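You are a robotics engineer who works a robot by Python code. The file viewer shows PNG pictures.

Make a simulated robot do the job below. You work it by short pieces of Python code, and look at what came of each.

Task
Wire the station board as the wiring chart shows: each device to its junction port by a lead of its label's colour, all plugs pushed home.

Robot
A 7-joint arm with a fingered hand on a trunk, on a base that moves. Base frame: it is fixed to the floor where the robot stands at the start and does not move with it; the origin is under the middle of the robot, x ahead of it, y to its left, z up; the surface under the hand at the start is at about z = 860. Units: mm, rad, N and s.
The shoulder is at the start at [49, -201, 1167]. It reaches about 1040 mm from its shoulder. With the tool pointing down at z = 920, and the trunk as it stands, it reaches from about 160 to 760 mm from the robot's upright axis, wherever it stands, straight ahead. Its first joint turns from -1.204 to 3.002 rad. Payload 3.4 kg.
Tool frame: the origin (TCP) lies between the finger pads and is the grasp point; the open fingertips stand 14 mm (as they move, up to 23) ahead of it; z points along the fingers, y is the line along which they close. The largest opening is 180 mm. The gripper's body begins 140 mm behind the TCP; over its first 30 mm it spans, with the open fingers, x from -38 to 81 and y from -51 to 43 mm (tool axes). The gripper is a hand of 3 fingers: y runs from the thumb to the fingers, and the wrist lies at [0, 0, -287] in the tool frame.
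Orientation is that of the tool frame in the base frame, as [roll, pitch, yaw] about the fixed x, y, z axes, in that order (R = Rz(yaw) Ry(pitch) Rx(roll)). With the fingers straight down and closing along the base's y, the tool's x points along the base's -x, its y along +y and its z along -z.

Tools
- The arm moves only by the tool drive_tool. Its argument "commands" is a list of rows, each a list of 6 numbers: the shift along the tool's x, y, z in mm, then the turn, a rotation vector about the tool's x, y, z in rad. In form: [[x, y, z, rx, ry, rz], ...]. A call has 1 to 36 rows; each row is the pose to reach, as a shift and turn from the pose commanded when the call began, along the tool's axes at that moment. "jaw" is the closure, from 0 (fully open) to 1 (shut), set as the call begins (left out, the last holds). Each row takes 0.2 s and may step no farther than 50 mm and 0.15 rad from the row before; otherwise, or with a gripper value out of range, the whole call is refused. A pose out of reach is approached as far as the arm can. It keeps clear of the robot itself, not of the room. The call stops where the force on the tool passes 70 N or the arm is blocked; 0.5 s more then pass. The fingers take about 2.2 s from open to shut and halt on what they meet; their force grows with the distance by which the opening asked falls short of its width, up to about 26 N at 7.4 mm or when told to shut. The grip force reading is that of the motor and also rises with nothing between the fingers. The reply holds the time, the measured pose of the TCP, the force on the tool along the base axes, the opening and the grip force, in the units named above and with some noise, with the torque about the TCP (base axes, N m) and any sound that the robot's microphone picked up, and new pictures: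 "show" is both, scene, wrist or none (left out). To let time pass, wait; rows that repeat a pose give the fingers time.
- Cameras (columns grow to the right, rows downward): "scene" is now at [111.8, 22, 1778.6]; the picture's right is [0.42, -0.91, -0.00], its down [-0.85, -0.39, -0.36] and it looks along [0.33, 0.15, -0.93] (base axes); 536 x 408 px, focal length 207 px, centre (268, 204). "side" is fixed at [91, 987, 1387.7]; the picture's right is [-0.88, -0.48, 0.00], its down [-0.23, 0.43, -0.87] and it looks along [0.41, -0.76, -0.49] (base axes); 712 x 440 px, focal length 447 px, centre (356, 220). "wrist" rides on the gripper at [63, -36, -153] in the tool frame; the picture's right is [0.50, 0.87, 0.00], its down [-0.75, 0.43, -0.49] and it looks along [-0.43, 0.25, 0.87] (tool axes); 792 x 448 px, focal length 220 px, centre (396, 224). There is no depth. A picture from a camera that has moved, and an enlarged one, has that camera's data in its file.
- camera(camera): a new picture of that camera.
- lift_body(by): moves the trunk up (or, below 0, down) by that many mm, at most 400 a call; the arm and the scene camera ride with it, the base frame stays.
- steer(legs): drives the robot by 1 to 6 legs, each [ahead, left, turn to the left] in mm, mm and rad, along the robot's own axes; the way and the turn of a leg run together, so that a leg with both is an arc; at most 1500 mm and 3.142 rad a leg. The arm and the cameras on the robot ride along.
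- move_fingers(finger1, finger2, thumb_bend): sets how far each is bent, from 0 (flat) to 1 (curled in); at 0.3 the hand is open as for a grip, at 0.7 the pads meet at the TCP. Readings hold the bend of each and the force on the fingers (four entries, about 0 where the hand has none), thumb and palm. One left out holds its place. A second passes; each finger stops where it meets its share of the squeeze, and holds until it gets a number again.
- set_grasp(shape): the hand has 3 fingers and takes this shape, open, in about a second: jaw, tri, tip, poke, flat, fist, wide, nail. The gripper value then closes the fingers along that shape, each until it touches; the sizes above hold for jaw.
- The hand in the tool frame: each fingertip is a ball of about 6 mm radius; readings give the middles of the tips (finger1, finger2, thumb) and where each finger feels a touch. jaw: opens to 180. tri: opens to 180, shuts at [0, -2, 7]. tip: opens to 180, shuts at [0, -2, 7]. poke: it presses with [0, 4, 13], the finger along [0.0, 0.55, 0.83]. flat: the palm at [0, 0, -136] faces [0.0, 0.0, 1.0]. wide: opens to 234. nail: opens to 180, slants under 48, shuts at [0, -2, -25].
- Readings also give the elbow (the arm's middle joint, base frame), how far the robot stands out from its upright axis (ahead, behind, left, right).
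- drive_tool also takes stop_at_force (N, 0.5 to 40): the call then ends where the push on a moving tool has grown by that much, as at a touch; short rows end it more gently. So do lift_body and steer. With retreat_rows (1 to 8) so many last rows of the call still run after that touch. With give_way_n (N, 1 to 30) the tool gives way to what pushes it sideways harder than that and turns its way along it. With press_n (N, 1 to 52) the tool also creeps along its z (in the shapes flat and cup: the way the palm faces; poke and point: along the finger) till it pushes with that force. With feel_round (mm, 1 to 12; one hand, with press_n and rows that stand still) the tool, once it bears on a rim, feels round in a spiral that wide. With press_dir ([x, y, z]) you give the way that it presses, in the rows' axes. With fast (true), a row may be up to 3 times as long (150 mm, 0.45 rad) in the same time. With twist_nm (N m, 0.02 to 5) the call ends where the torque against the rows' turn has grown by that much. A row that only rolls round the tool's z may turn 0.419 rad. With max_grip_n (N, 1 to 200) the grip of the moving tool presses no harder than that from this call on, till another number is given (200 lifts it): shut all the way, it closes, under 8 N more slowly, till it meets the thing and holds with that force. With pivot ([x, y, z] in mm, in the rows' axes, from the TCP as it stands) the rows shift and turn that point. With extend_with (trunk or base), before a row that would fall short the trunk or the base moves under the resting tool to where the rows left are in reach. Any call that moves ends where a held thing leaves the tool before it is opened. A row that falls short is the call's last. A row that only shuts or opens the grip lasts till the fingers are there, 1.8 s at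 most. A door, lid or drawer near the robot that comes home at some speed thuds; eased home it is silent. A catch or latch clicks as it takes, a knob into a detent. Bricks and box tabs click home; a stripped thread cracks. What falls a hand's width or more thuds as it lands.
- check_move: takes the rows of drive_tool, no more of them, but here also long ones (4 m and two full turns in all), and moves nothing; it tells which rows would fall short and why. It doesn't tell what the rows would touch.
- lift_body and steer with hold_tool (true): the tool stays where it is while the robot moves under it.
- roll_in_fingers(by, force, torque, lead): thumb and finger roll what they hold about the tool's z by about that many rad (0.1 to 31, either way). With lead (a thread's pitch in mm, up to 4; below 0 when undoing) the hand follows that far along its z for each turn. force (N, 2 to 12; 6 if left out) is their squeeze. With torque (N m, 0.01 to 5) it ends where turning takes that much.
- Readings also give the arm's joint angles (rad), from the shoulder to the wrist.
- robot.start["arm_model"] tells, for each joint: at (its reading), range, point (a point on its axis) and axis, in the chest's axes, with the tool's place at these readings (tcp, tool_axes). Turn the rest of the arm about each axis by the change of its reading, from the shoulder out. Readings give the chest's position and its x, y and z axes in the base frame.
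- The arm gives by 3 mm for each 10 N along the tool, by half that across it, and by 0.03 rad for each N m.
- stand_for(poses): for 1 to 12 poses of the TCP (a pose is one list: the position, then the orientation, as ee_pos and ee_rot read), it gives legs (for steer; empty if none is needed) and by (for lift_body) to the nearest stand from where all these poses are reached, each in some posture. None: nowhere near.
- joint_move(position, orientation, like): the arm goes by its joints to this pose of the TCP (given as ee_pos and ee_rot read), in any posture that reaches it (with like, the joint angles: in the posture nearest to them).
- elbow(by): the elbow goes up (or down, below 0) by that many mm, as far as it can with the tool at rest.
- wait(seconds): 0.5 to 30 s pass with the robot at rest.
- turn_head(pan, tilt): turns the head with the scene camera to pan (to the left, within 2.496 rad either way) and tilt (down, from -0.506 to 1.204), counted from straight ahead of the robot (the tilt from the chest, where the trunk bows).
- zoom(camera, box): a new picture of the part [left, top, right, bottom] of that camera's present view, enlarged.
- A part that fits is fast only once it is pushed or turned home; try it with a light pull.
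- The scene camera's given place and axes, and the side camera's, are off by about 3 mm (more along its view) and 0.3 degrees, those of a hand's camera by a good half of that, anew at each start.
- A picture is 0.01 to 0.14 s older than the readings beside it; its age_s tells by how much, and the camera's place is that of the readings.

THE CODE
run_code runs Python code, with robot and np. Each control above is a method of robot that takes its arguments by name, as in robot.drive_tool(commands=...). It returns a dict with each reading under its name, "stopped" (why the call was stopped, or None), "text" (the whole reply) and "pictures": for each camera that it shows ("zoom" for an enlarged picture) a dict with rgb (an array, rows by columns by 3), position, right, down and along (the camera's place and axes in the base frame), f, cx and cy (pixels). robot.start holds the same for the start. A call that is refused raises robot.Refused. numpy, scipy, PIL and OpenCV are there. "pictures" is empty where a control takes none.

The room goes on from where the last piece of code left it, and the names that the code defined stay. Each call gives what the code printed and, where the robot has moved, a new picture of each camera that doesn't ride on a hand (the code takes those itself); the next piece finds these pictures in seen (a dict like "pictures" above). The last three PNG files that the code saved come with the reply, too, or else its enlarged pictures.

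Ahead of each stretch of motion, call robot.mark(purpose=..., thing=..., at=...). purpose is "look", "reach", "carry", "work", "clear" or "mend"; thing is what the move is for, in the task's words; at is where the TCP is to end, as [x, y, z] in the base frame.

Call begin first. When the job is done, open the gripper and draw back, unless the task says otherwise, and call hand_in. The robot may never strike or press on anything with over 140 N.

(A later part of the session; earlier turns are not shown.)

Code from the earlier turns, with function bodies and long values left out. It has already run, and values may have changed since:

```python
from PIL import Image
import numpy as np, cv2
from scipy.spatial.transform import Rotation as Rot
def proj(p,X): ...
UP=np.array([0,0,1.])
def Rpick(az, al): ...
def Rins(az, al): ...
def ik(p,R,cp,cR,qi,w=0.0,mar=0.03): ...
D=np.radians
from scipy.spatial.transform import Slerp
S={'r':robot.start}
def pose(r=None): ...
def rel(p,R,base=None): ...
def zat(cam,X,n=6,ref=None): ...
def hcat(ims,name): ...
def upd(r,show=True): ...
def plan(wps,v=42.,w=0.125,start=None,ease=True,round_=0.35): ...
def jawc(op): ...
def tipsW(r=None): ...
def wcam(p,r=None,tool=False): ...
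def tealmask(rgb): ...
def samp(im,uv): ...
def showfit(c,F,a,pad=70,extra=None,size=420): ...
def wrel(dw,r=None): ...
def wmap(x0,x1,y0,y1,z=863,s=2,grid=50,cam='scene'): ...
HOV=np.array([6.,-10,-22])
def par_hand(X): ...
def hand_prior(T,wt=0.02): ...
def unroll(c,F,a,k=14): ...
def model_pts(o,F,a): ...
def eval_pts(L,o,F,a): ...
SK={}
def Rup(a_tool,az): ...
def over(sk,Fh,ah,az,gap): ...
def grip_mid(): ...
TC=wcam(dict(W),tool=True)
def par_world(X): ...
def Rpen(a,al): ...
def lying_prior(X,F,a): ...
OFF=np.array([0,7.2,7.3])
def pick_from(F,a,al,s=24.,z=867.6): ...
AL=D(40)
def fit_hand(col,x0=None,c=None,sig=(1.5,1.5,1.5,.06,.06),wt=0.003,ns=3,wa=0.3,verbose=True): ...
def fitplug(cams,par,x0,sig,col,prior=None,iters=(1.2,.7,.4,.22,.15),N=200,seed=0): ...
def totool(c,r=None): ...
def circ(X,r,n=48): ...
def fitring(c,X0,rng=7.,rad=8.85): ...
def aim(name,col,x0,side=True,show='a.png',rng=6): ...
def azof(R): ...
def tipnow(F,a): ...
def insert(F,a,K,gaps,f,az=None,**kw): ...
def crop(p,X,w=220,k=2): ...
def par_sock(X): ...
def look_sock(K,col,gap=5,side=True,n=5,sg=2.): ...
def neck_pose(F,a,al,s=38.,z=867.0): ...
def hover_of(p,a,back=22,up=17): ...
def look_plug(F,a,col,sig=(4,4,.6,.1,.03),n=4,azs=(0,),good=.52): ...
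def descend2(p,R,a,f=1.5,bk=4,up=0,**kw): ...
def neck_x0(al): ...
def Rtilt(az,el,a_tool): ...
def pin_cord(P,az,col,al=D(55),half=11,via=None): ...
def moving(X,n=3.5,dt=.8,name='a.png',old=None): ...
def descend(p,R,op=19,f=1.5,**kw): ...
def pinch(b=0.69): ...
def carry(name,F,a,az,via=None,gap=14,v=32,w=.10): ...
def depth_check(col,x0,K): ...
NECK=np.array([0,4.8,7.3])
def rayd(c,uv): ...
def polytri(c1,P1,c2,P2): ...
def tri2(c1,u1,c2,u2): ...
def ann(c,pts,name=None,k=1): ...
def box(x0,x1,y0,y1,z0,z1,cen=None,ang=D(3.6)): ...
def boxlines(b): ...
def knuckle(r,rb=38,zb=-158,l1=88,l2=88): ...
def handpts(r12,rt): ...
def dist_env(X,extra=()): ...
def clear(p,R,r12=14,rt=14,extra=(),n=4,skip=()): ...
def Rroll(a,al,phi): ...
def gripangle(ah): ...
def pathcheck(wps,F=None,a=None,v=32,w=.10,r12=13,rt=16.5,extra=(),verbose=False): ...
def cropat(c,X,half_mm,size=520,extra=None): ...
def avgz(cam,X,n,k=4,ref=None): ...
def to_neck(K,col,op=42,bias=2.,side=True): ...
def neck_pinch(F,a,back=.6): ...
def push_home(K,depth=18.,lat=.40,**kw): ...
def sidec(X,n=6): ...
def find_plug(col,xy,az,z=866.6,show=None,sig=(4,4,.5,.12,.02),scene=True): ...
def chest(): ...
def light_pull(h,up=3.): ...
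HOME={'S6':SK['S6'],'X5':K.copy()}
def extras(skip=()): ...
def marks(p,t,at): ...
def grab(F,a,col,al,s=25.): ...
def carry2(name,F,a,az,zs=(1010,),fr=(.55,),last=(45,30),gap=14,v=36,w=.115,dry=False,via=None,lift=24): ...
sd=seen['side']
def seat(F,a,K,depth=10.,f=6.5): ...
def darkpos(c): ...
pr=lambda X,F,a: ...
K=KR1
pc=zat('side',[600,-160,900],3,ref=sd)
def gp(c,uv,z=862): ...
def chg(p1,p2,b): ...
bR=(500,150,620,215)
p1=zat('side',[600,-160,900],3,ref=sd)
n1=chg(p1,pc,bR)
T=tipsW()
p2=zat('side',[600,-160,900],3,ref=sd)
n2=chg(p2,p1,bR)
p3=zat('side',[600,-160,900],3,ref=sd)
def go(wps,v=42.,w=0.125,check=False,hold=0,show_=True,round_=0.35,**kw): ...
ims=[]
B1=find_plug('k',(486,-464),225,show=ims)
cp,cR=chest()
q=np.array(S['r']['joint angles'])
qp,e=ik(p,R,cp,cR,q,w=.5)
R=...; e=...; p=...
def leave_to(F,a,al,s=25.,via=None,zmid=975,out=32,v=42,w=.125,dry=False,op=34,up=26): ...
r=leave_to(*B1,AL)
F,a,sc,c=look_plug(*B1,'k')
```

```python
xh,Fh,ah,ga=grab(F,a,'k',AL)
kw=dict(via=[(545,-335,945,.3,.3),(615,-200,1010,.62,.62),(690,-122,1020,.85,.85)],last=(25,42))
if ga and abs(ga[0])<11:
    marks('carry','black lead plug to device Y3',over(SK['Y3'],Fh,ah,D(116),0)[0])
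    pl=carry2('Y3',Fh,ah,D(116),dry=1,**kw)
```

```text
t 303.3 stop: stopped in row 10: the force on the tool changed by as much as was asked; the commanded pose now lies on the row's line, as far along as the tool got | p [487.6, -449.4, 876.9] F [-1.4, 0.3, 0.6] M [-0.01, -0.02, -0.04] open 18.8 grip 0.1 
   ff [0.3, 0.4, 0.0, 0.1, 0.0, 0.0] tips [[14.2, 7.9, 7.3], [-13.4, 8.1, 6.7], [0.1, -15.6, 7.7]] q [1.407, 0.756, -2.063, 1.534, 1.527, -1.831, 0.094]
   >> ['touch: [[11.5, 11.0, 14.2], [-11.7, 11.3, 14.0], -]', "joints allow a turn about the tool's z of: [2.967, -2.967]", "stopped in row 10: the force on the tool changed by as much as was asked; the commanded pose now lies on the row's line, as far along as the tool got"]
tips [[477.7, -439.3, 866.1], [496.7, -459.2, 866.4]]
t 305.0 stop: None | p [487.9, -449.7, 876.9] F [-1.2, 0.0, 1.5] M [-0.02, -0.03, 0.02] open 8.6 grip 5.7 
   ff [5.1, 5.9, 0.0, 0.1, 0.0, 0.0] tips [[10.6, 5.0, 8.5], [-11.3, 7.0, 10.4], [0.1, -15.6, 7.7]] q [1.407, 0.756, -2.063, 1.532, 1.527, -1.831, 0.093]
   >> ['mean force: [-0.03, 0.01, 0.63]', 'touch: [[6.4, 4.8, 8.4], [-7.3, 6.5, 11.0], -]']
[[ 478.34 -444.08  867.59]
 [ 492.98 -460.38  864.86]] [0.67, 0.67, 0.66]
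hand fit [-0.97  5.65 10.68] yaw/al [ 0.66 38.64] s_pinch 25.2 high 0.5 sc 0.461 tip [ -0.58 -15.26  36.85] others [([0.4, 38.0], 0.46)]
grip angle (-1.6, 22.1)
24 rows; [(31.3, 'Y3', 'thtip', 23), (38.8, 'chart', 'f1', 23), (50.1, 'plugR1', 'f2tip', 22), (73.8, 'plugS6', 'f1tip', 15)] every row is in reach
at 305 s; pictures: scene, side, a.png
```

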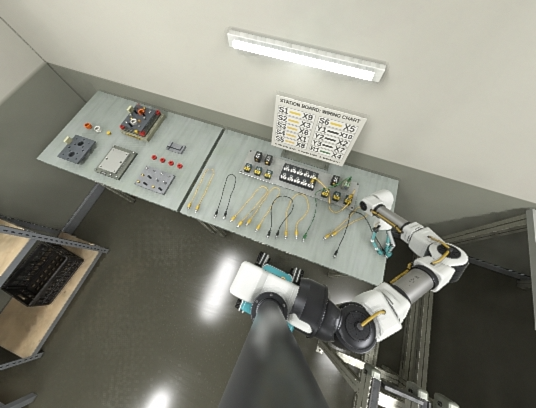

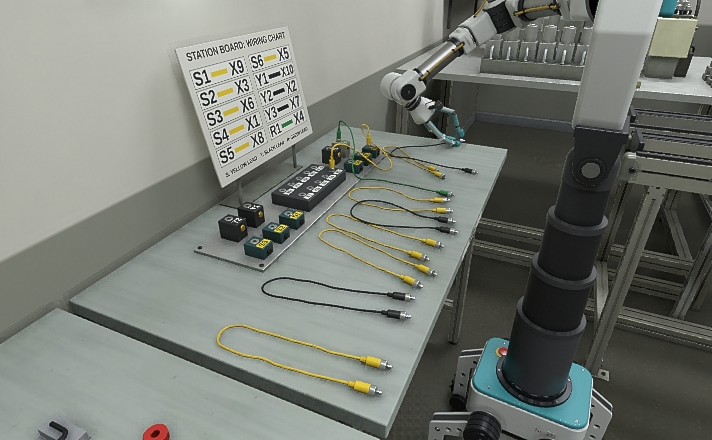

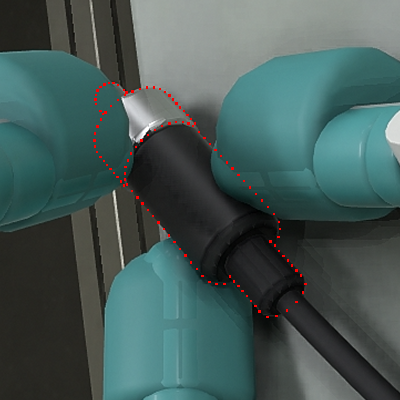

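```python
def overview(X=(600,-120,910),n=3,name='c.png'):
    pc=zat('side',list(X),n,ref=sd); Image.fromarray(pc['rgb']).resize((1068,660),Image.LANCZOS).save(name); return pc
r=carry2('Y3',Fh,ah,D(116),**kw); print(gripangle(ah))
xh,Fh,ah,K=aim('Y3','k',xh)
pc=overview()
```

```text
t 310.3 stop: None | p [764.1, -84.3, 964.1] F [0.0, -0.3, -0.2] M [-0.03, 0.0, 0.01] open 9.3 grip 4.9 
   ff [5.0, 5.2, 0.0, 0.1, 0.0, 0.0] tips [[10.6, 5.0, 8.5], [-11.1, 7.5, 10.9], [0.1, -15.6, 7.7]] q [1.489, 0.086, -1.946, 1.271, 1.122, -1.672, 2.382]
   >> ['touch: [[6.7, 4.9, 9.0], [-6.9, 6.9, 10.3], -]', "joints allow a turn about the tool's z of: [0.698, -5.411]"]
(-4.3, 22.0)
hand fit [-0.52  6.12 10.6 ] yaw/al [-2.82 40.5 ] s_pinch 24.8 high 0.5 sc 0.510 tip [ -2.16 -15.61  36.04] others [([-2.8, 40.5], 0.51)]
joint fit [-0.45  6.16 10.29] [-3.17 39.48] side shift [ 0.25 -1.72] | ring wrist [767.8 -93.1 911.8] 0.97 side [768.  -92.4 911.8] 1.08 -> [767.86 -92.81 911.96]
tip-socket [-1.59 -2.39 14.54] axis [0.07 0.02 1.  ]
at 311 s; pictures: scene, side, a.png, c.png
```

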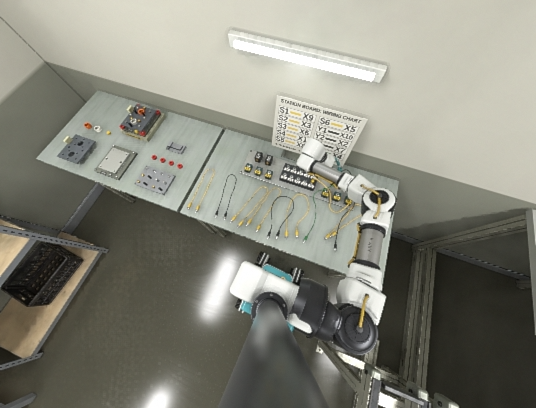

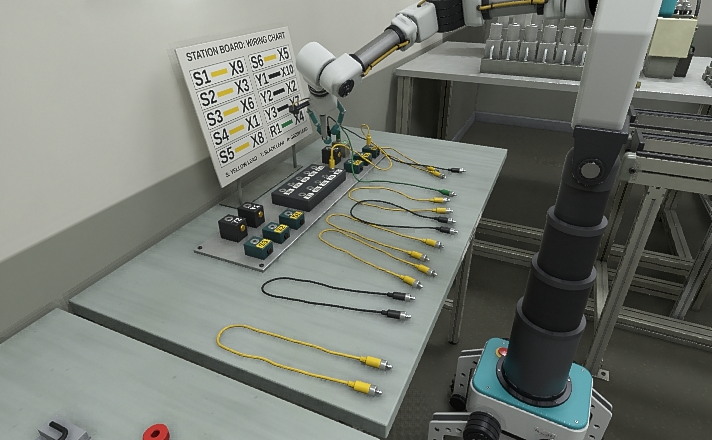

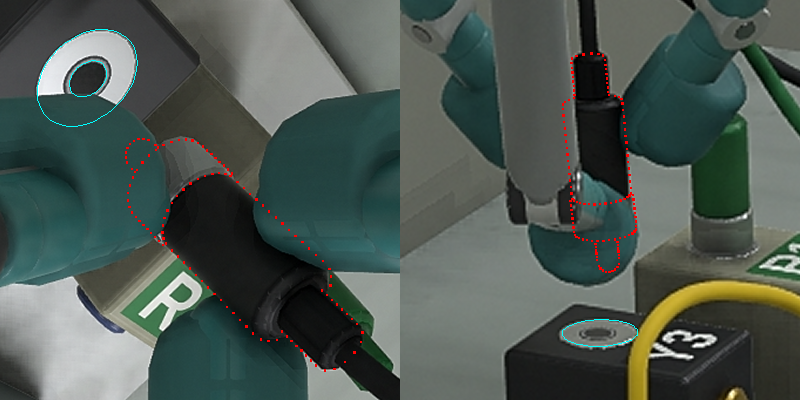

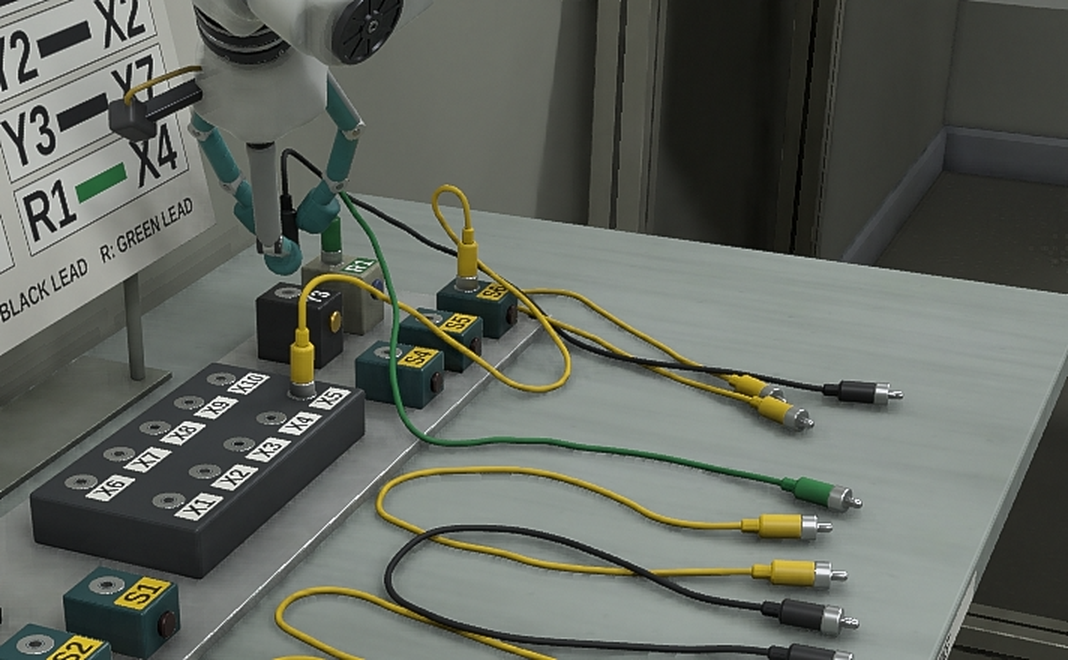

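```python
pp,RR=pose()
cw=wcam(zat('wrist',RR.T@(np.array([660,-230,900])-pp),3,ref=TC)); Image.fromarray(cw['rgb']).resize((1386,784),Image.LANCZOS).save('a.png')
cs=zat('side',[640,-220,900],6,ref=sd); Image.fromarray(cs['rgb']).resize((1424,880),Image.LANCZOS).save('b.png')
wmap(350,850,-400,50,z=864,s=1.8,grid=50,cam='scene').save('m1.png')
```

```text
at 311 s; pictures: a.png, b.png, m1.png
```

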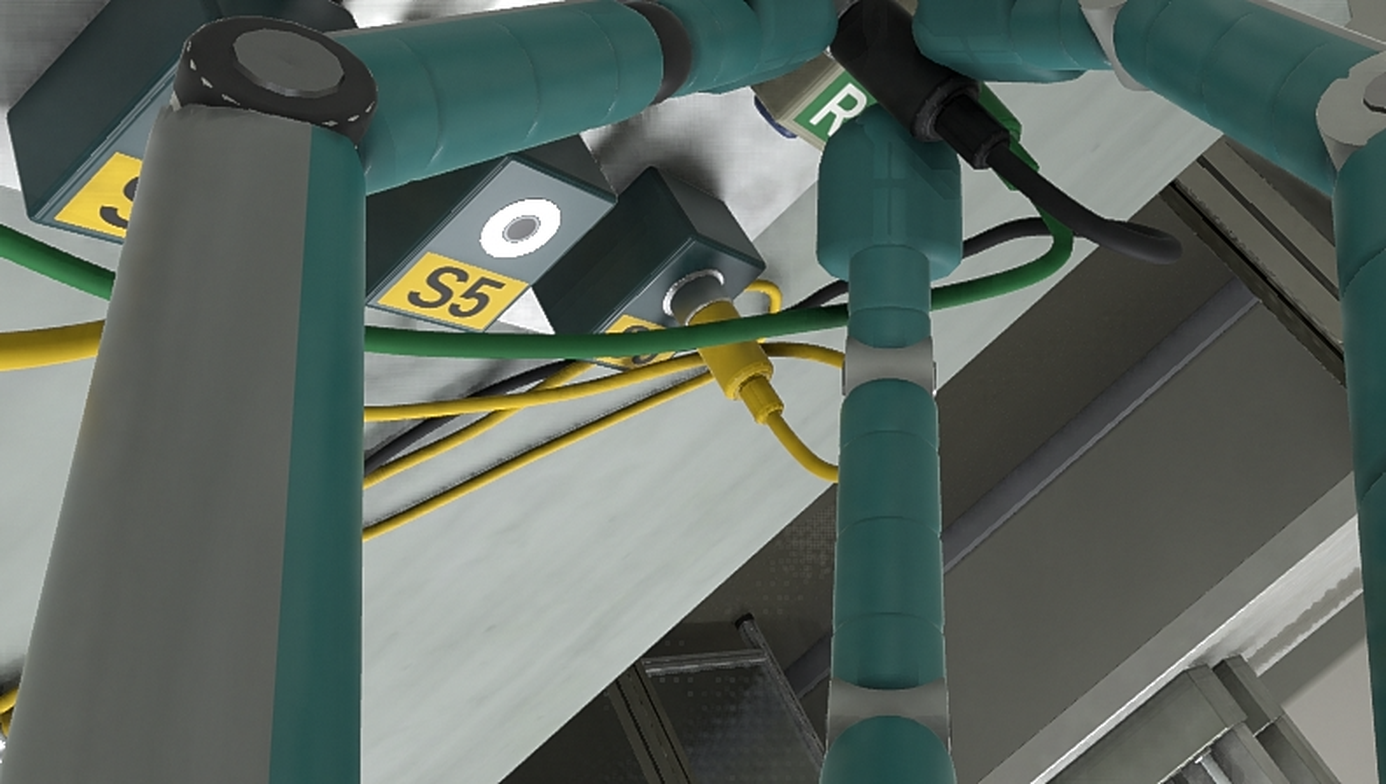

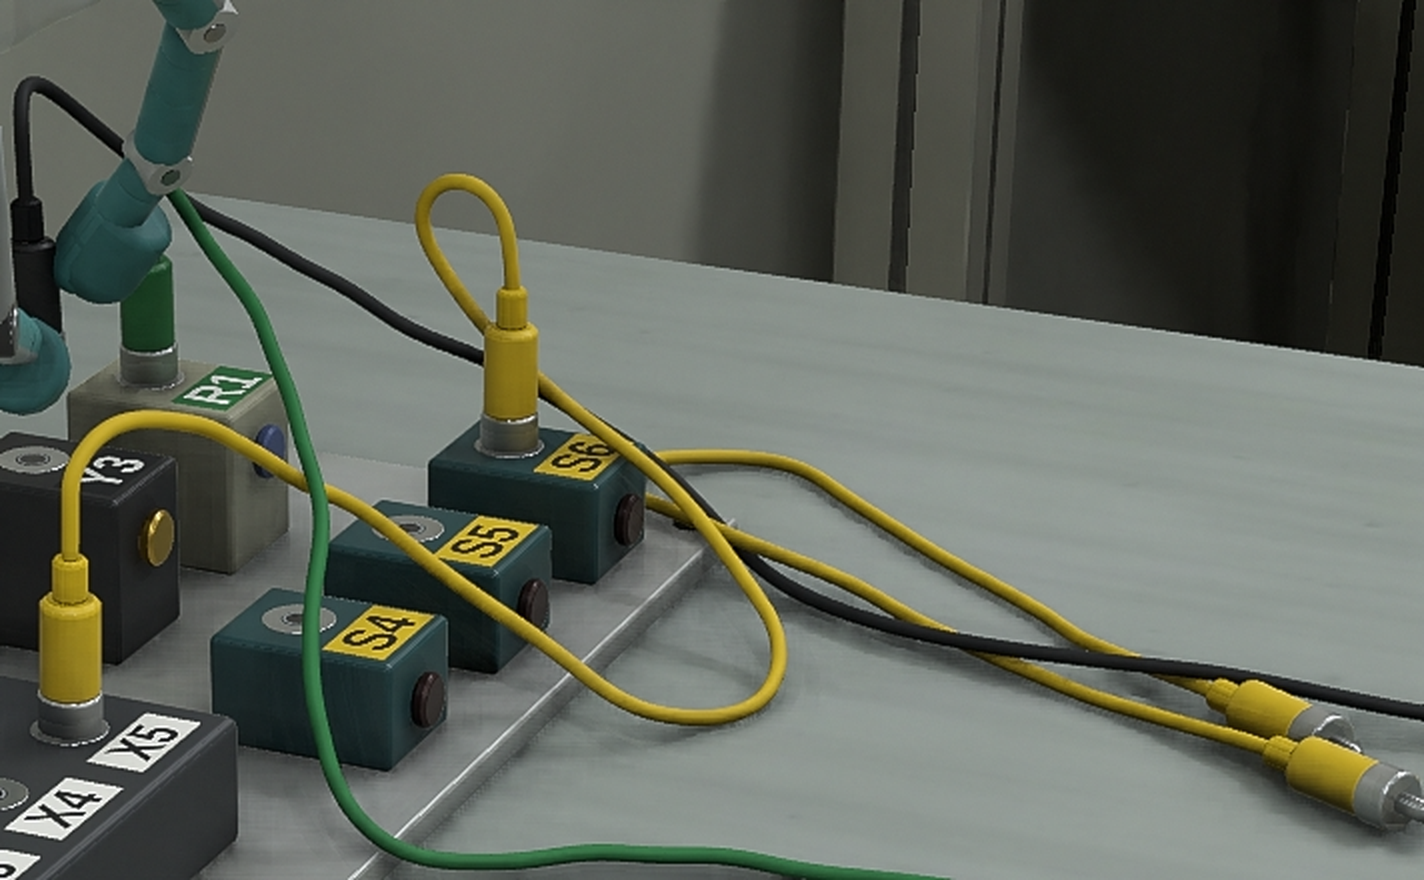

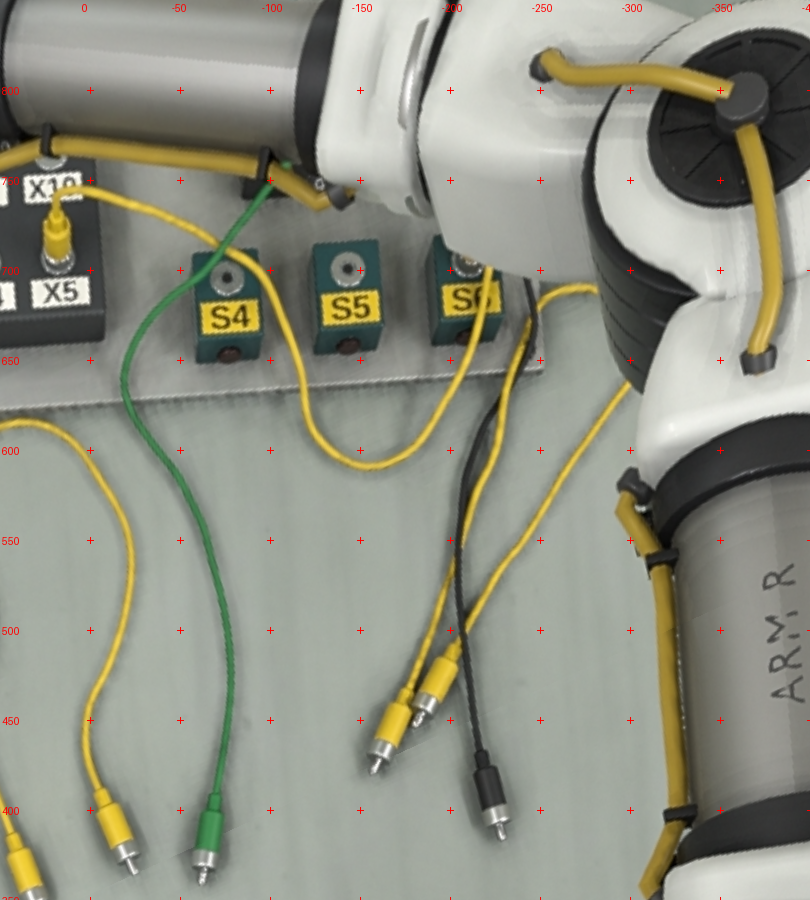

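```python
def to_neck(K,col,op=42,bias=1.,side=True):
    pp,RR=pose(); h=-RR[:,1].copy(); h[2]=0; h/=np.linalg.norm(h); u=.6*max(S['r']['force'][2],3.)
    tg=K+UP*44.8-h*bias-RR@NECK; dl=tg-pp+UP*u; z=dl[2]
    r=upd(robot.drive_tool(commands=[wrel([0,0,2.5]),wrel([0,0,min(6.5,z*.4)]),wrel(dl*[.4,.4,.65]),wrel(dl*[.85,.85,.92]),wrel(dl)],jaw=jawc(op)))
    F,a,ims=look_sock(K,col,gap=6.8,side=side,sg=1.2); pp,RR=pose(); e=RR.T@(F+38*a-pp)-NECK; print('neck error (tool)',e,'world',RR@e)
    return F,a,ims
def home(K,name):
    marks('work','push plug home in '+name,pose()[0]-UP*12)
    r,h=push_home(K,depth=17.5,max_grip_n=14); sn='snap' in r['text']
    for i in range(2):
        if sn: break
        T=tipsW(); e=K-(T[0]+T[1])/2; e[2]=0; ff=r['finger forces'][:2]
        if min(ff)<3 or r['force'][2]>21 or np.linalg.norm(e)>8: break
        r=upd(robot.drive_tool(commands=[wrel(e*k+h*.4*d-UP*d) for k,d in((.55,.5),(1,1.5),(1.1,3),(1.1,4.5))],stop_at_force=12)); sn='snap' in r['text']; T=tipsW(); print('tips-K',(T[0]+T[1])/2-K)
    if sn: HOME[name]=K.copy()
    print(name,'SNAP' if sn else 'NO SNAP'); return sn
def close_up(K,half=26):
    pp,RR=pose(); cs=zat('side',K+UP*10,6,ref=sd); cw=wcam(zat('wrist',RR.T@(K+UP*10-pp),6,ref=TC))
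    return [cropat(cw,K+UP*14,half,400),cropat(cs,K+UP*14,half,400)]
def plug_in(name,col,Fh,ah,K,side=True,seated=False):
    ims=[]
    if not seated:
        r=seat(Fh,ah,K); ga=gripangle(ah)
        F,a,im0=look_sock(K,col,gap=7,side=side); e=F-K; print('grip',ga)
        if not(r['force'][2]>3 and e[2]<8.6 and np.hypot(*e[:2])<1.8):
            hcat(im0+close_up(K,20),'a.png'); print('NOT SEATED?'); return False
    marks('reach','neck of the plug in '+name,K+UP*44.8-pose()[1]@NECK)
    F,a,ims=to_neck(K,col,side=side)
    if not(4<(F-K)[2]<9.5 and np.hypot(*a[:2])<.22 and np.hypot(*(F-K)[:2])<3):
        hcat(ims+close_up(K),'a.png'); print('CHECK PLUG'); return False
    r=neck_pinch(F,a); T=np.array(r['fingertips'])
    if not(min(r['finger forces'][:2])>1 and 14<T[0,0]-T[1,0]<21):
        hcat(ims+close_up(K),'a.png'); print('CHECK PINCH'); return False
    sn=home(K,name); hcat(ims+close_up(K),'a.png'); return sn
ok=plug_in('Y3','k',Fh,ah,K)
pc=overview()
```

```text
t 313.2 stop: None | p [762.5, -81.9, 943.9] F [-0.1, -0.3, 5.0] M [-0.05, -0.02, -0.02] open 11.0 grip 5.5 
   ff [5.3, 5.6, 0.0, 0.0, 0.1, 0.0] tips [[10.0, 7.4, 9.6], [-10.8, 10.5, 10.2], [0.1, -15.6, 7.7]] q [1.452, 0.094, -1.962, 1.297, 1.051, -1.639, 2.468]
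   >> ['touch: [[7.0, 8.9, 8.4], [-7.2, 9.8, 10.1], -]', "joints allow a turn about the tool's z of: [1.396, -5.585]"]
tip-socket (rigid) [-0.69  0.68 -5.62]
in socket: face-K [-0.45 -0.84  5.25] axis [ 0.05 -0.14  0.99] sc 0.88 [ 1.1 -2. ]
grip (-1.8, 21.0)
t 314.6 stop: None | p [765.2, -85.1, 958.1] F [0.7, -1.2, -0.5] M [0.01, 0.0, -0.03] open 41.5 grip 0.0 
   ff [0.1, 0.1, 0.1, 0.1, 0.0, 0.1] tips [[24.2, 14.2, 6.3], [-23.4, 14.4, 7.5], [-0.4, -28.4, 7.8]] q [1.482, 0.11, -1.96, 1.325, 1.072, -1.644, 2.463]
   >> ["joints allow a turn about the tool's z of: [1.396, -5.411]"]
in socket: face-K [ 0.11 -0.4   7.47] axis [0.03 0.03 1.  ] sc 1.01 [ 0.78 -0.17]
neck error (tool) [ 0.54  1.   -1.62] world [0.28 0.41 1.92]
t 315.6 stop: None | p [764.6, -85.1, 959.4] F [-0.3, -0.6, 0.5] M [0.01, -0.03, 0.04] open 40.9 grip 0.1 
   ff [0.0, 0.0, 0.1, 0.0, 0.1, 0.0] tips [[24.2, 14.2, 6.3], [-23.4, 14.4, 7.5], [-0.1, -26.6, 8.3]] q [1.484, 0.11, -1.958, 1.325, 1.073, -1.648, 2.461]
   >> ["joints allow a turn about the tool's z of: [1.396, -5.411]"]
t 316.9 stop: None | p [764.5, -84.1, 959.6] F [0.5, -1.0, 2.0] M [0.0, 0.0, 0.0] open 16.0 grip 2.2 
   ff [2.8, 3.0, 0.0, 0.0, 0.1, 0.1] tips [[7.9, 3.2, 7.5], [-8.9, 3.6, 6.7], [-0.1, -26.6, 8.3]] q [1.484, 0.11, -1.958, 1.325, 1.073, -1.648, 2.461]
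   >> ['mean force: [0.1, -0.04, 0.28]', 'touch: [[3.2, 3.6, 6.5], [-4.5, 3.4, 7.9], -]']
mid-neck [-1.91  1.49 -0.87]
t 319.4 stop: None | p [763.2, -82.1, 948.7] F [1.2, -0.9, 15.9] M [-0.26, -0.12, -0.02] open 26.4 grip 9.9 
   ff [10.4, 9.1, 0.1, 0.1, 0.0, 0.0] tips [[6.7, 13.7, 7.3], [-8.8, 14.4, 7.0], [-0.1, -26.6, 8.3]] q [1.457, 0.089, -1.967, 1.292, 1.051, -1.642, 2.466]
   >> ['touch: [[4.9, 14.0, 11.9], [-5.6, 13.6, 12.6], -]', "joints allow a turn about the tool's z of: [1.396, -5.585]"]
height 44.3 tips-K [ 0.85 -3.68 40.25] thumb [-9.96 24.81 13.3 ]
t 320.6 stop: None | p [761.9, -75.9, 946.2] F [-0.2, -0.1, 19.2] M [-0.3, -0.14, -0.03] open 26.9 grip 11.2 
   ff [9.9, 12.2, 0.1, 0.0, 0.0, 0.0] tips [[8.0, 14.5, 7.4], [-8.1, 16.9, 7.0], [-0.1, -26.6, 8.3]] q [1.449, 0.073, -1.967, 1.276, 1.049, -1.644, 2.468]
   >> ['touch: [[6.0, 14.4, 12.7], [-5.5, 16.1, 10.5], -]', "joints allow a turn about the tool's z of: [1.396, -5.585]"]
tips-K [ 0.94  1.77 38.88]
t 321.7 stop: None | p [760.7, -75.3, 943.6] F [-0.9, 1.3, 20.0] M [-0.36, -0.18, 0.02] open 26.5 grip 11.7 
   ff [11.8, 11.7, 0.1, 0.0, 0.0, 0.0] tips [[8.0, 14.5, 7.4], [-8.6, 14.4, 7.1], [-0.1, -26.6, 8.3]] q [1.443, 0.075, -1.969, 1.281, 1.042, -1.642, 2.475]
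   >> ['touch: [[6.3, 14.5, 10.9], [-6.1, 14.9, 11.2], -]', "joints allow a turn about the tool's z of: [1.396, -5.585]", 'heard: snap']
tips-K [-0.77  3.15 35.42]
Y3 SNAP
at 322 s; pictures: scene, side, a.png, c.png
```

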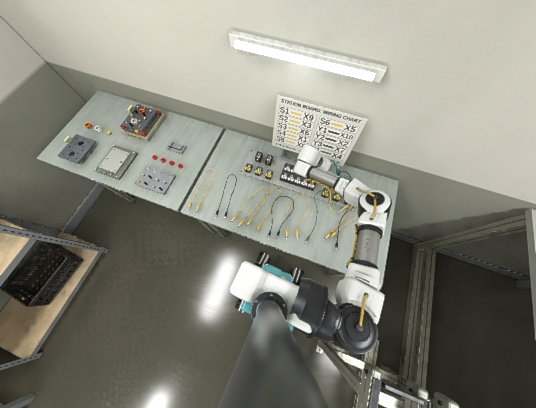

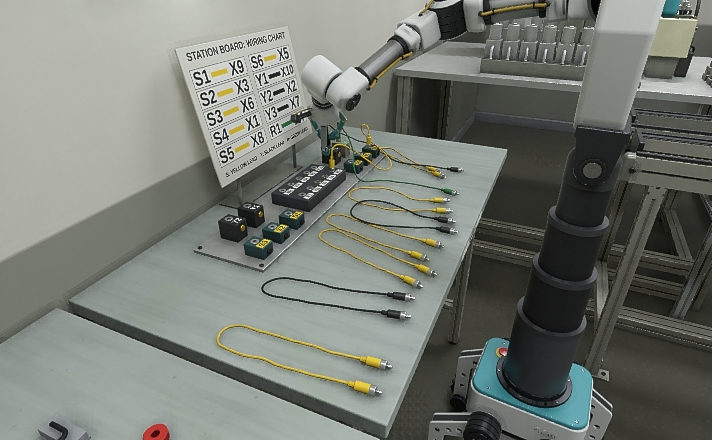

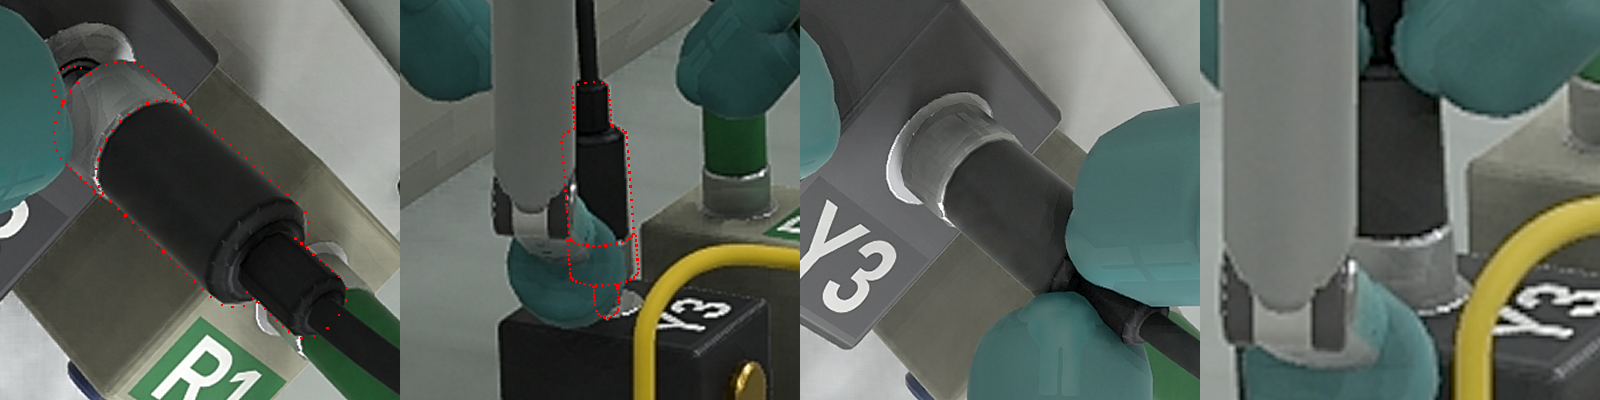

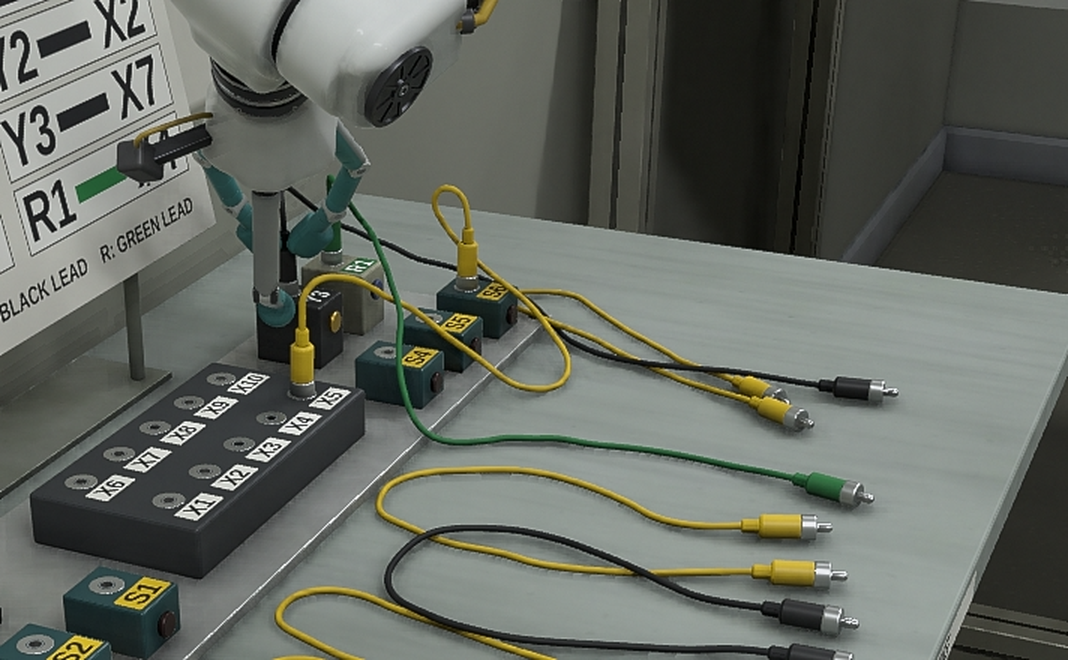

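```python
ims=[]
G2=find_plug('g',(378,-62),170,show=ims); hcat(ims,'b.png')
def fetch(Fa_,col,thing,al=None,s=25.,**kw):
    al=al or AL
    marks('reach',thing,pick_from(*Fa_,al)[0])
    r=leave_to(*Fa_,al,s=s,**kw)
    F,a,sc,c=look_plug(*Fa_,col); showfit(c,F,a,size=400,pad=300).save('b.png')
    if sc>.47 and np.linalg.norm((F-Fa_[0])[:2])<13: return grab(F,a,col,al,s=s)
    print('CHECK'); S['Fa']=(F,a); return None,None,None,None
kw=dict(via=[(690,-55,1020,.2,.2),(520,-55,985,.65,.65)],up=36,out=24)
pl=leave_to(*G2,AL,dry=True,**kw)
```

```text
g mid [379.4 -72.4 865.8] az 167.4 el -1.9 sc 1.13 [1.4 0.8]
17 rows; [(12.8, 'plugY3', 'f2tip', 0), (30.5, 'Y3', 'thtip', 0), (36.8, 'plugX5', 'th', 0), (95.7, 'S4', 'f1tip', 6)] every row is in reach
at 322 s; pictures: scene, side, b.png
```

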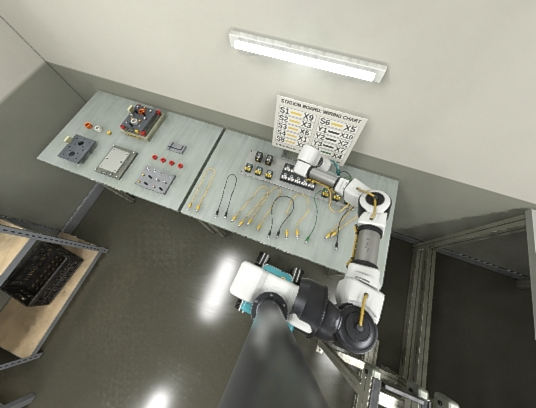

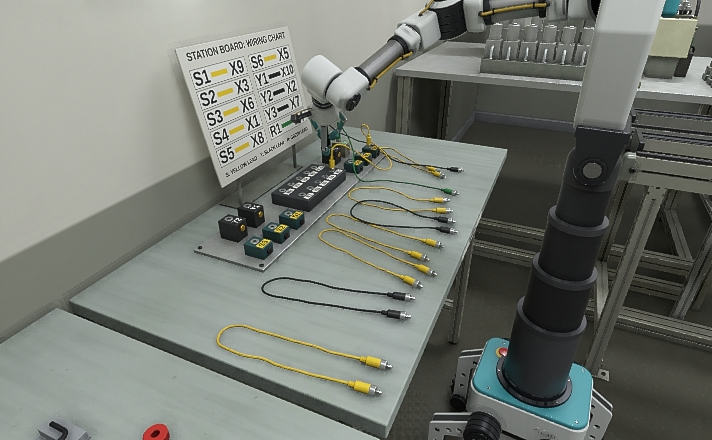

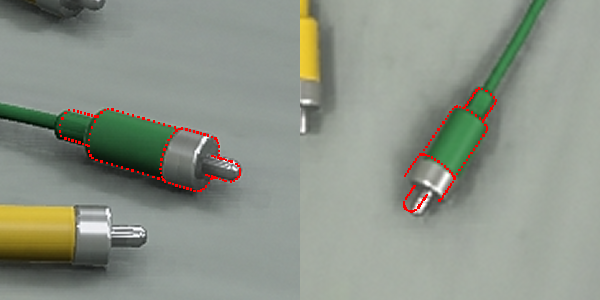

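```python
def ease_off():
    r=S['r']; pp,RR=pose(); h=-RR[:,1].copy(); h[2]=0; h/=np.linalg.norm(h)
    T=np.array(r['fingertips']); dy=max((T[0,1]+T[1,1])/2-4.2,0); u=.62*max(r['force'][2],0)+dy*.64; l=dy*.6
    return upd(robot.drive_tool(commands=[wrel(UP*u*.55-h*l*.5),wrel(UP*u-h*l)]))
marks('clear','plug in Y3',pose()[0]+UP*8); r=ease_off()
xh,Fh,ah,ga=fetch(G2,'g','green lead, second plug',**kw)
```

```text
t 322.7 stop: None | p [761.4, -80.8, 948.8] F [-0.7, 1.1, 0.8] M [-0.01, 0.01, 0.01] open 19.0 grip 3.7 
   ff [4.7, 4.1, 0.0, 0.0, 0.0, 0.1] tips [[7.2, 5.5, 5.7], [-8.0, 7.2, 7.0], [-0.1, -26.6, 8.3]] q [1.471, 0.101, -1.97, 1.321, 1.066, -1.639, 2.475]
   >> ['touch: [[4.1, 6.9, 11.1], [-4.9, 7.4, 9.9], -]', "joints allow a turn about the tool's z of: [1.396, -5.585]"]
t 326.8 stop: None | p [400.9, -70.1, 899.9] F [0.7, 0.4, 0.5] M [-0.03, 0.01, -0.02] open 32.9 grip 0.1 
   ff [0.0, 0.1, 0.1, 0.0, 0.0, 0.0] tips [[19.5, 12.5, 8.3], [-19.6, 12.4, 7.0], [-0.3, -23.0, 7.0]] q [1.19, 0.593, -1.59, 1.689, 2.065, -1.609, 1.292]
   >> ["joints allow a turn about the tool's z of: [2.269, -4.363]"]
plug mid [376.51 -67.8  865.99] az/el [171.69 359.87] sc 0.54 1
t 329.8 stop: stopped in row 13: the force on the tool changed by as much as was asked; the commanded pose now lies on the row's line, as far along as the tool got | p [387.1, -69.8, 876.5] F [-0.3, 1.2, 2.5] M [-0.01, 0.02, -0.03] open 19.4 grip 0.0 
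   ff [1.0, 0.8, 0.1, 0.1, 0.0, 0.1] tips [[13.7, 6.9, 6.8], [-12.7, 6.5, 5.4], [0.6, -15.9, 6.3]] q [1.157, 0.557, -1.614, 1.677, 2.019, -1.62, 1.241]
   >> ['touch: [[11.0, 10.1, 14.3], [-10.6, 10.1, 14.5], -]', "joints allow a turn about the tool's z of: [2.269, -4.363]", "stopped in row 13: the force on the tool changed by as much as was asked; the commanded pose now lies on the row's line, as far along as the tool got"]
tips [[388.3, -56.1, 866.9], [385.3, -82.3, 868.0]]
t 330.4 stop: None | p [386.9, -69.7, 877.6] F [-0.8, 0.0, 1.6] M [0.0, 0.02, 0.01] open 19.2 grip 0.1 
   ff [0.5, 0.7, 0.0, 0.0, 0.0, 0.1] tips [[14.1, 8.6, 7.0], [-14.2, 9.0, 6.3], [0.6, -15.9, 6.3]] q [1.159, 0.557, -1.613, 1.679, 2.021, -1.621, 1.243]
   >> ['touch: [[11.3, 12.0, 14.5], [-11.3, 12.5, 15.0], -]', "joints allow a turn about the tool's z of: [2.269, -4.363]"]
t 331.6 stop: None | p [387.0, -69.8, 877.6] F [0.5, -0.2, 0.7] M [0.01, -0.01, 0.01] open 18.8 grip 0.0 
   ff [0.1, 0.2, 0.0, 0.0, 0.0, 0.0] tips [[15.1, 8.3, 7.5], [-13.3, 8.2, 8.1], [0.6, -15.9, 6.3]] q [1.159, 0.557, -1.613, 1.679, 2.019, -1.621, 1.243]
   >> ["joints allow a turn about the tool's z of: [2.269, -4.363]"]
t 332.7 stop: None | p [386.8, -69.7, 877.5] F [0.0, -0.1, -0.2] M [-0.01, 0.02, 0.02] open 10.3 grip 5.6 
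   ff [5.7, 5.7, 0.1, 0.0, 0.0, 0.0] tips [[12.3, 5.9, 9.3], [-10.0, 4.4, 9.1], [0.6, -15.9, 6.3]] q [1.159, 0.557, -1.613, 1.679, 2.019, -1.621, 1.243]
   >> ['mean force: [-0.17, -0.05, -0.01]', 'touch: [[7.9, 6.0, 8.4], [-6.5, 4.5, 8.9], -]']
[[385.27 -57.01 867.05]
 [381.21 -78.95 868.27]] [0.67, 0.67, 0.66]
hand fit [1.3  6.1  8.22] yaw/al [-3.6  36.47] s_pinch 22.6 high 0.2 sc 0.432 tip [ -0.8  -13.78  35.11] others [([-3.6, 36.5], 0.432)]
grip angle (-3.6, 22.4)
at 333 s; pictures: scene, side, b.png, a.png
```

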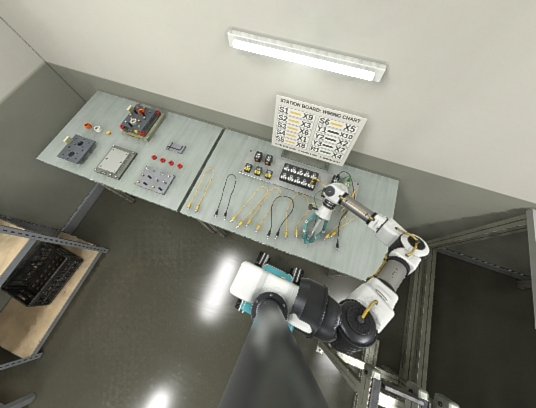

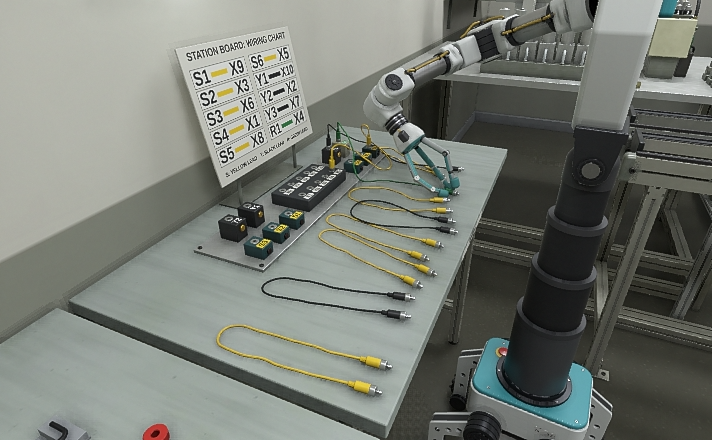

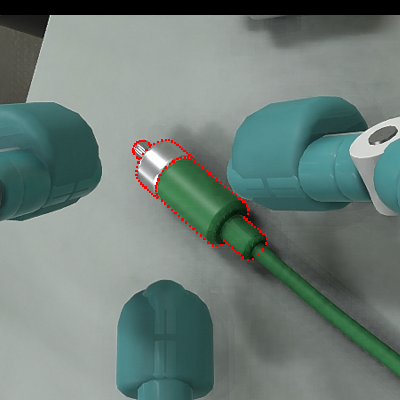

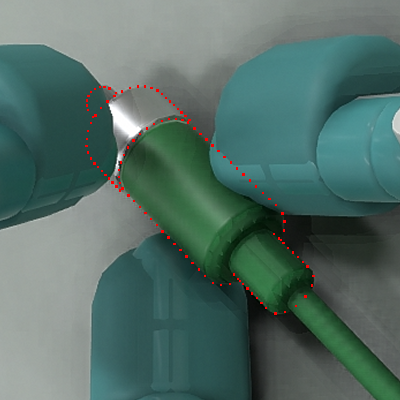

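```python
def pinch(b=0.69):
    m=max(S['r']['finger forces'][:2])
    if m>1.15: upd(robot.drive_tool(commands=[wrel(UP*float(np.clip((m-.3)*1.5,1.2,3)))]))
    r=upd(robot.move_fingers(finger1=b,finger2=b)); print(tipsW()[:2].round(1).tolist()); return r
def deliver(name,col,az,thing,side=True,dry=True,**kw):
    global xh,Fh,ah,K
    if dry:
        p,R=over(SK[name],Fh,ah,D(az),14); print('end clearance',clear(p,R,13,16,extra=extras(),n=3))
        pl=carry2(name,Fh,ah,D(az),dry=1,**kw)
        if not S['reach'].startswith('every'): return False
    marks('carry',thing+' to '+name,over(SK[name],Fh,ah,D(az),0)[0])
    r=carry2(name,Fh,ah,D(az),**kw); ga=gripangle(ah); print('grip',ga)
    if ga is None: print('LOST'); return False
    xh,Fh,ah,K=aim(name,col,xh,side=side); return True
def pathcheck(wps,F=None,a=None,v=32,w=.10,r12=13,rt=16.5,extra=(),verbose=False):
    pl=plan(wps,v,w); worst={}
    for i,(q,Q) in enumerate(pl):
        cl=clear(q,Q,r12,rt,extra=extra,n=3,skip=('table','plate'))
        if F is not None:
            X=q+np.array([F-9.5*a,F,F+20*a])@Q.T; de=dist_env(X,extra); de.pop('table'); k=min(de,key=lambda k:(de[k]-[2.5,7,7]).min()); cl=cl+[(round(float((de[k]-[2.5,7,7]).min()),1),k,'plug')]
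        if verbose: print(i,q.round(),cl)
        for d,k,nm in cl:
            if k not in worst or d<worst[k][0]: worst[k]=(d,nm,i)
    t=robot.check_move(commands=[[float(x) for x in rel(*q)] for q in pl[:36]])['text']; S['reach']=t
    print(len(pl),'rows;',sorted([(v_[0],k,v_[1],v_[2]) for k,v_ in worst.items()])[:4],t.split('\n')[0] if t.startswith('every') else t)
    return pl
ok=deliver('X4','g',124,'green lead plug',via=[(480,0,950,.4,.4),(600,55,985,.8,.8)],last=(32,22))
pc=overview((620,-20,910))
```

```text
end clearance [(24.5, 'plugX5', 'f2tip'), (30.3, 'J', 'thtip'), (60.8, 'plate', 'thtip')]
18 rows; [(12.5, 'J', 'plug', 17), (24.5, 'plugX5', 'f2tip', 17), (78.5, 'plate', 'plug', 12), (111.8, 'S4', 'f2tip', 16)] every row is in reach
t 336.8 stop: None | p [675.1, 71.0, 952.5] F [1.7, 0.3, 0.2] M [0.01, -0.02, -0.04] open 11.4 grip 5.7 
   ff [5.8, 5.7, 0.1, 0.0, 0.1, 0.0] tips [[13.0, 6.9, 9.5], [-10.1, 5.6, 8.5], [0.6, -15.9, 6.3]] q [1.48, -0.096, -1.946, 1.445, 1.119, -1.709, 2.611]
   >> ['touch: [[7.3, 6.1, 8.7], [-6.5, 5.8, 8.6], -]', "joints allow a turn about the tool's z of: [0.698, -5.585]"]
grip (-5.5, 23.2)
hand fit [0.56 7.72 9.69] yaw/al [-1.86 39.24] s_pinch 23.6 high 1.6 sc 0.547 tip [ -0.53 -13.46  35.62] others [([-1.9, 39.2], 0.547)]
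joint fit [0.71 7.59 9.38] [-2.19 38.65] side shift [ 2.77 -0.31] | ring wrist [684.06  62.65 899.5 ] 0.84 side [688.26  62.65 899.5 ] 1.13 -> [683.95  65.47 902.09]
tip-socket [-1.38 -2.07 13.99] axis [-0.   -0.05  1.  ]
at 337 s; pictures: scene, side, a.png, c.png
```

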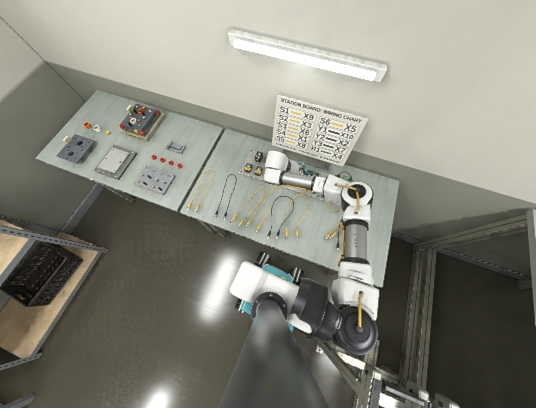

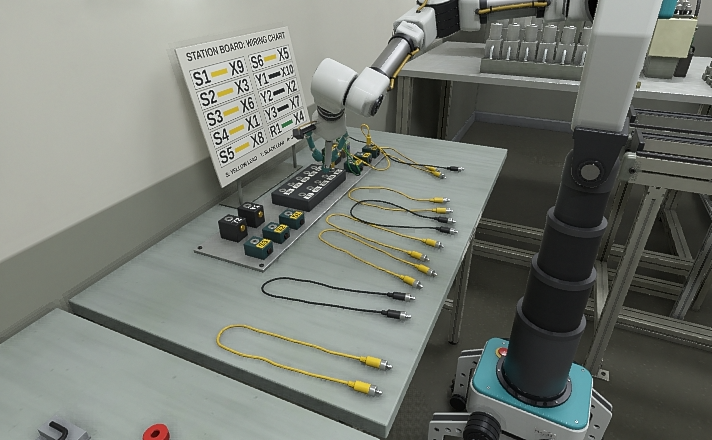

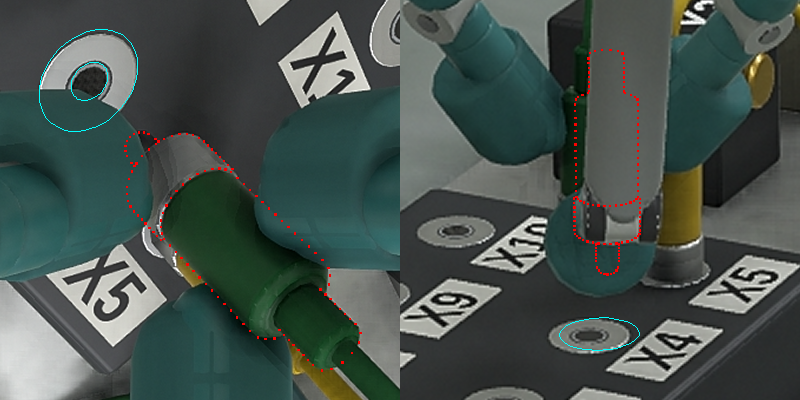

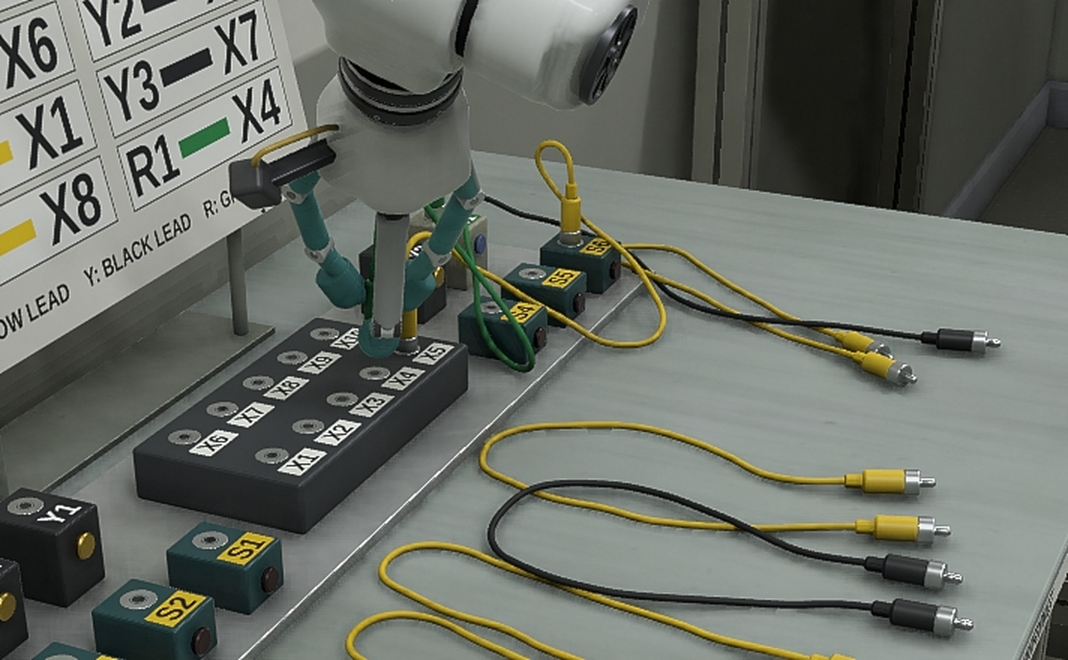

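```python
def ring3(c,X0,rad=8.85):
    """ring centre with depth from its size: least squares on sub-pixel edge points"""
    g=cv2.GaussianBlur(c['rgb'].astype(np.float32),(0,0),1.0); bad=cv2.dilate(tealmask(c['rgb']).astype(np.uint8),np.ones((9,9),np.uint8)).astype(np.float32)
    t=np.linspace(0,2*np.pi,120,endpoint=False); U=np.stack([np.cos(t),np.sin(t),0*t],1); rs=np.arange(-.8,.81,.04)
    uv=proj(c,X0+(rad+rs)[None,:,None]*U[:,None]); v=np.stack([samp(g[...,i],uv) for i in range(3)],-1); d=np.linalg.norm(np.diff(v,axis=1),axis=-1)
    k=d.argmax(1); w=np.maximum(d-.5*d.max(1,keepdims=True),0); rr=(w*((rs[1:]+rs[:-1])/2)).sum(1)/(w.sum(1)+1e-9)
    ok=(samp(bad,uv).max(1)<.1)&(d.max(1)>1.2)
    A=np.c_[U[:,:2],np.ones(len(t))]; W=ok*1.
    for i in range(6):
        x=np.linalg.lstsq(A*W[:,None],rr*W,rcond=None)[0]; e=rr-A@x; W=ok/np.sqrt(1+(e/.06)**4)
    return X0+[x[0],x[1],0],rad+x[2],int((W>.7).sum())
def aim2(name,col,x0,z=None,rng=6):
    pp,RR=pose(); F0,a0=[v[0] for v in par_hand(np.array(x0)[None])]; mid=grip_mid()+.7*np.array([0,.77,.64])
    cwt=wcam(avgz('wrist',F0+4*a0,5,k=2,ref=TC),tool=True); cw=wcam(cwt)
    hp=hand_prior([mid,mid],.012); xs=np.array(x0); pr=lambda X,F,a: hp(X,F,a)+.3*((X[:,3:]-xs[3:])**2).sum(1)
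    out=sorted([fitplug([cwt],par_hand,xs,(1.2,1.2,1.2,.05,.05),col,prior=pr,N=240,seed=sd_,iters=(1.0,.6,.35,.2,.14,.12) if sd_!=1 else (.5,.35,.2,.14,.12)) for sd_ in range(2)],key=lambda o:-o[3])
    x,F,a,sc=out[0]; print('hand fit',[(o[0][:3].round(1).tolist(),np.degrees(o[0][3:]).round(1).tolist(),(o[1]-9.5*o[2]).round(1).tolist(),round(o[3],3)) for o in out])
    X0=SK[name].copy(); X0[2]=z or X0[2]
    ck=wcam(avgz('wrist',RR.T@(X0-pp),6,k=2,ref=TC)); K,s1=fitring(ck,X0,rng); K3,rad,n=ring3(ck,K)
    print('ring',K,round(s1,2),'refined',K3.round(2),'radius %.2f n %d -> dz %.1f'%(rad,n,(1-8.85/rad)*(ck['position'][2]-K[2])))
    tip=pp+RR@(F-9.5*a); print('tip-socket',tip-K,'axis',RR@a)
    hcat([showfit(cw,pp+RR@F,RR@a,extra=[proj(cw,circ(K,8.85)),proj(cw,circ(K,3.3))],size=500,pad=50)],'a.png'); return x,F,a,K
xh,Fh,ah,K=aim2('X4','g',xh,z=899.3)
```

```text
hand fit [([0.8, 7.5, 9.1], [-2.3, 38.5], [-0.6, -13.3, 35.3], 0.54), ([1.0, 7.4, 8.6], [-2.9, 37.3], [-0.7, -12.9, 35.2], 0.53)]
ring [684.06  62.55 899.3 ] 0.85 refined [684.01  62.48 899.3 ] radius 8.91 n 64 -> dz 1.0
tip-socket [-1.55  0.95 16.97] axis [-0.   -0.04  1.  ]
at 337 s; pictures: a.png
```

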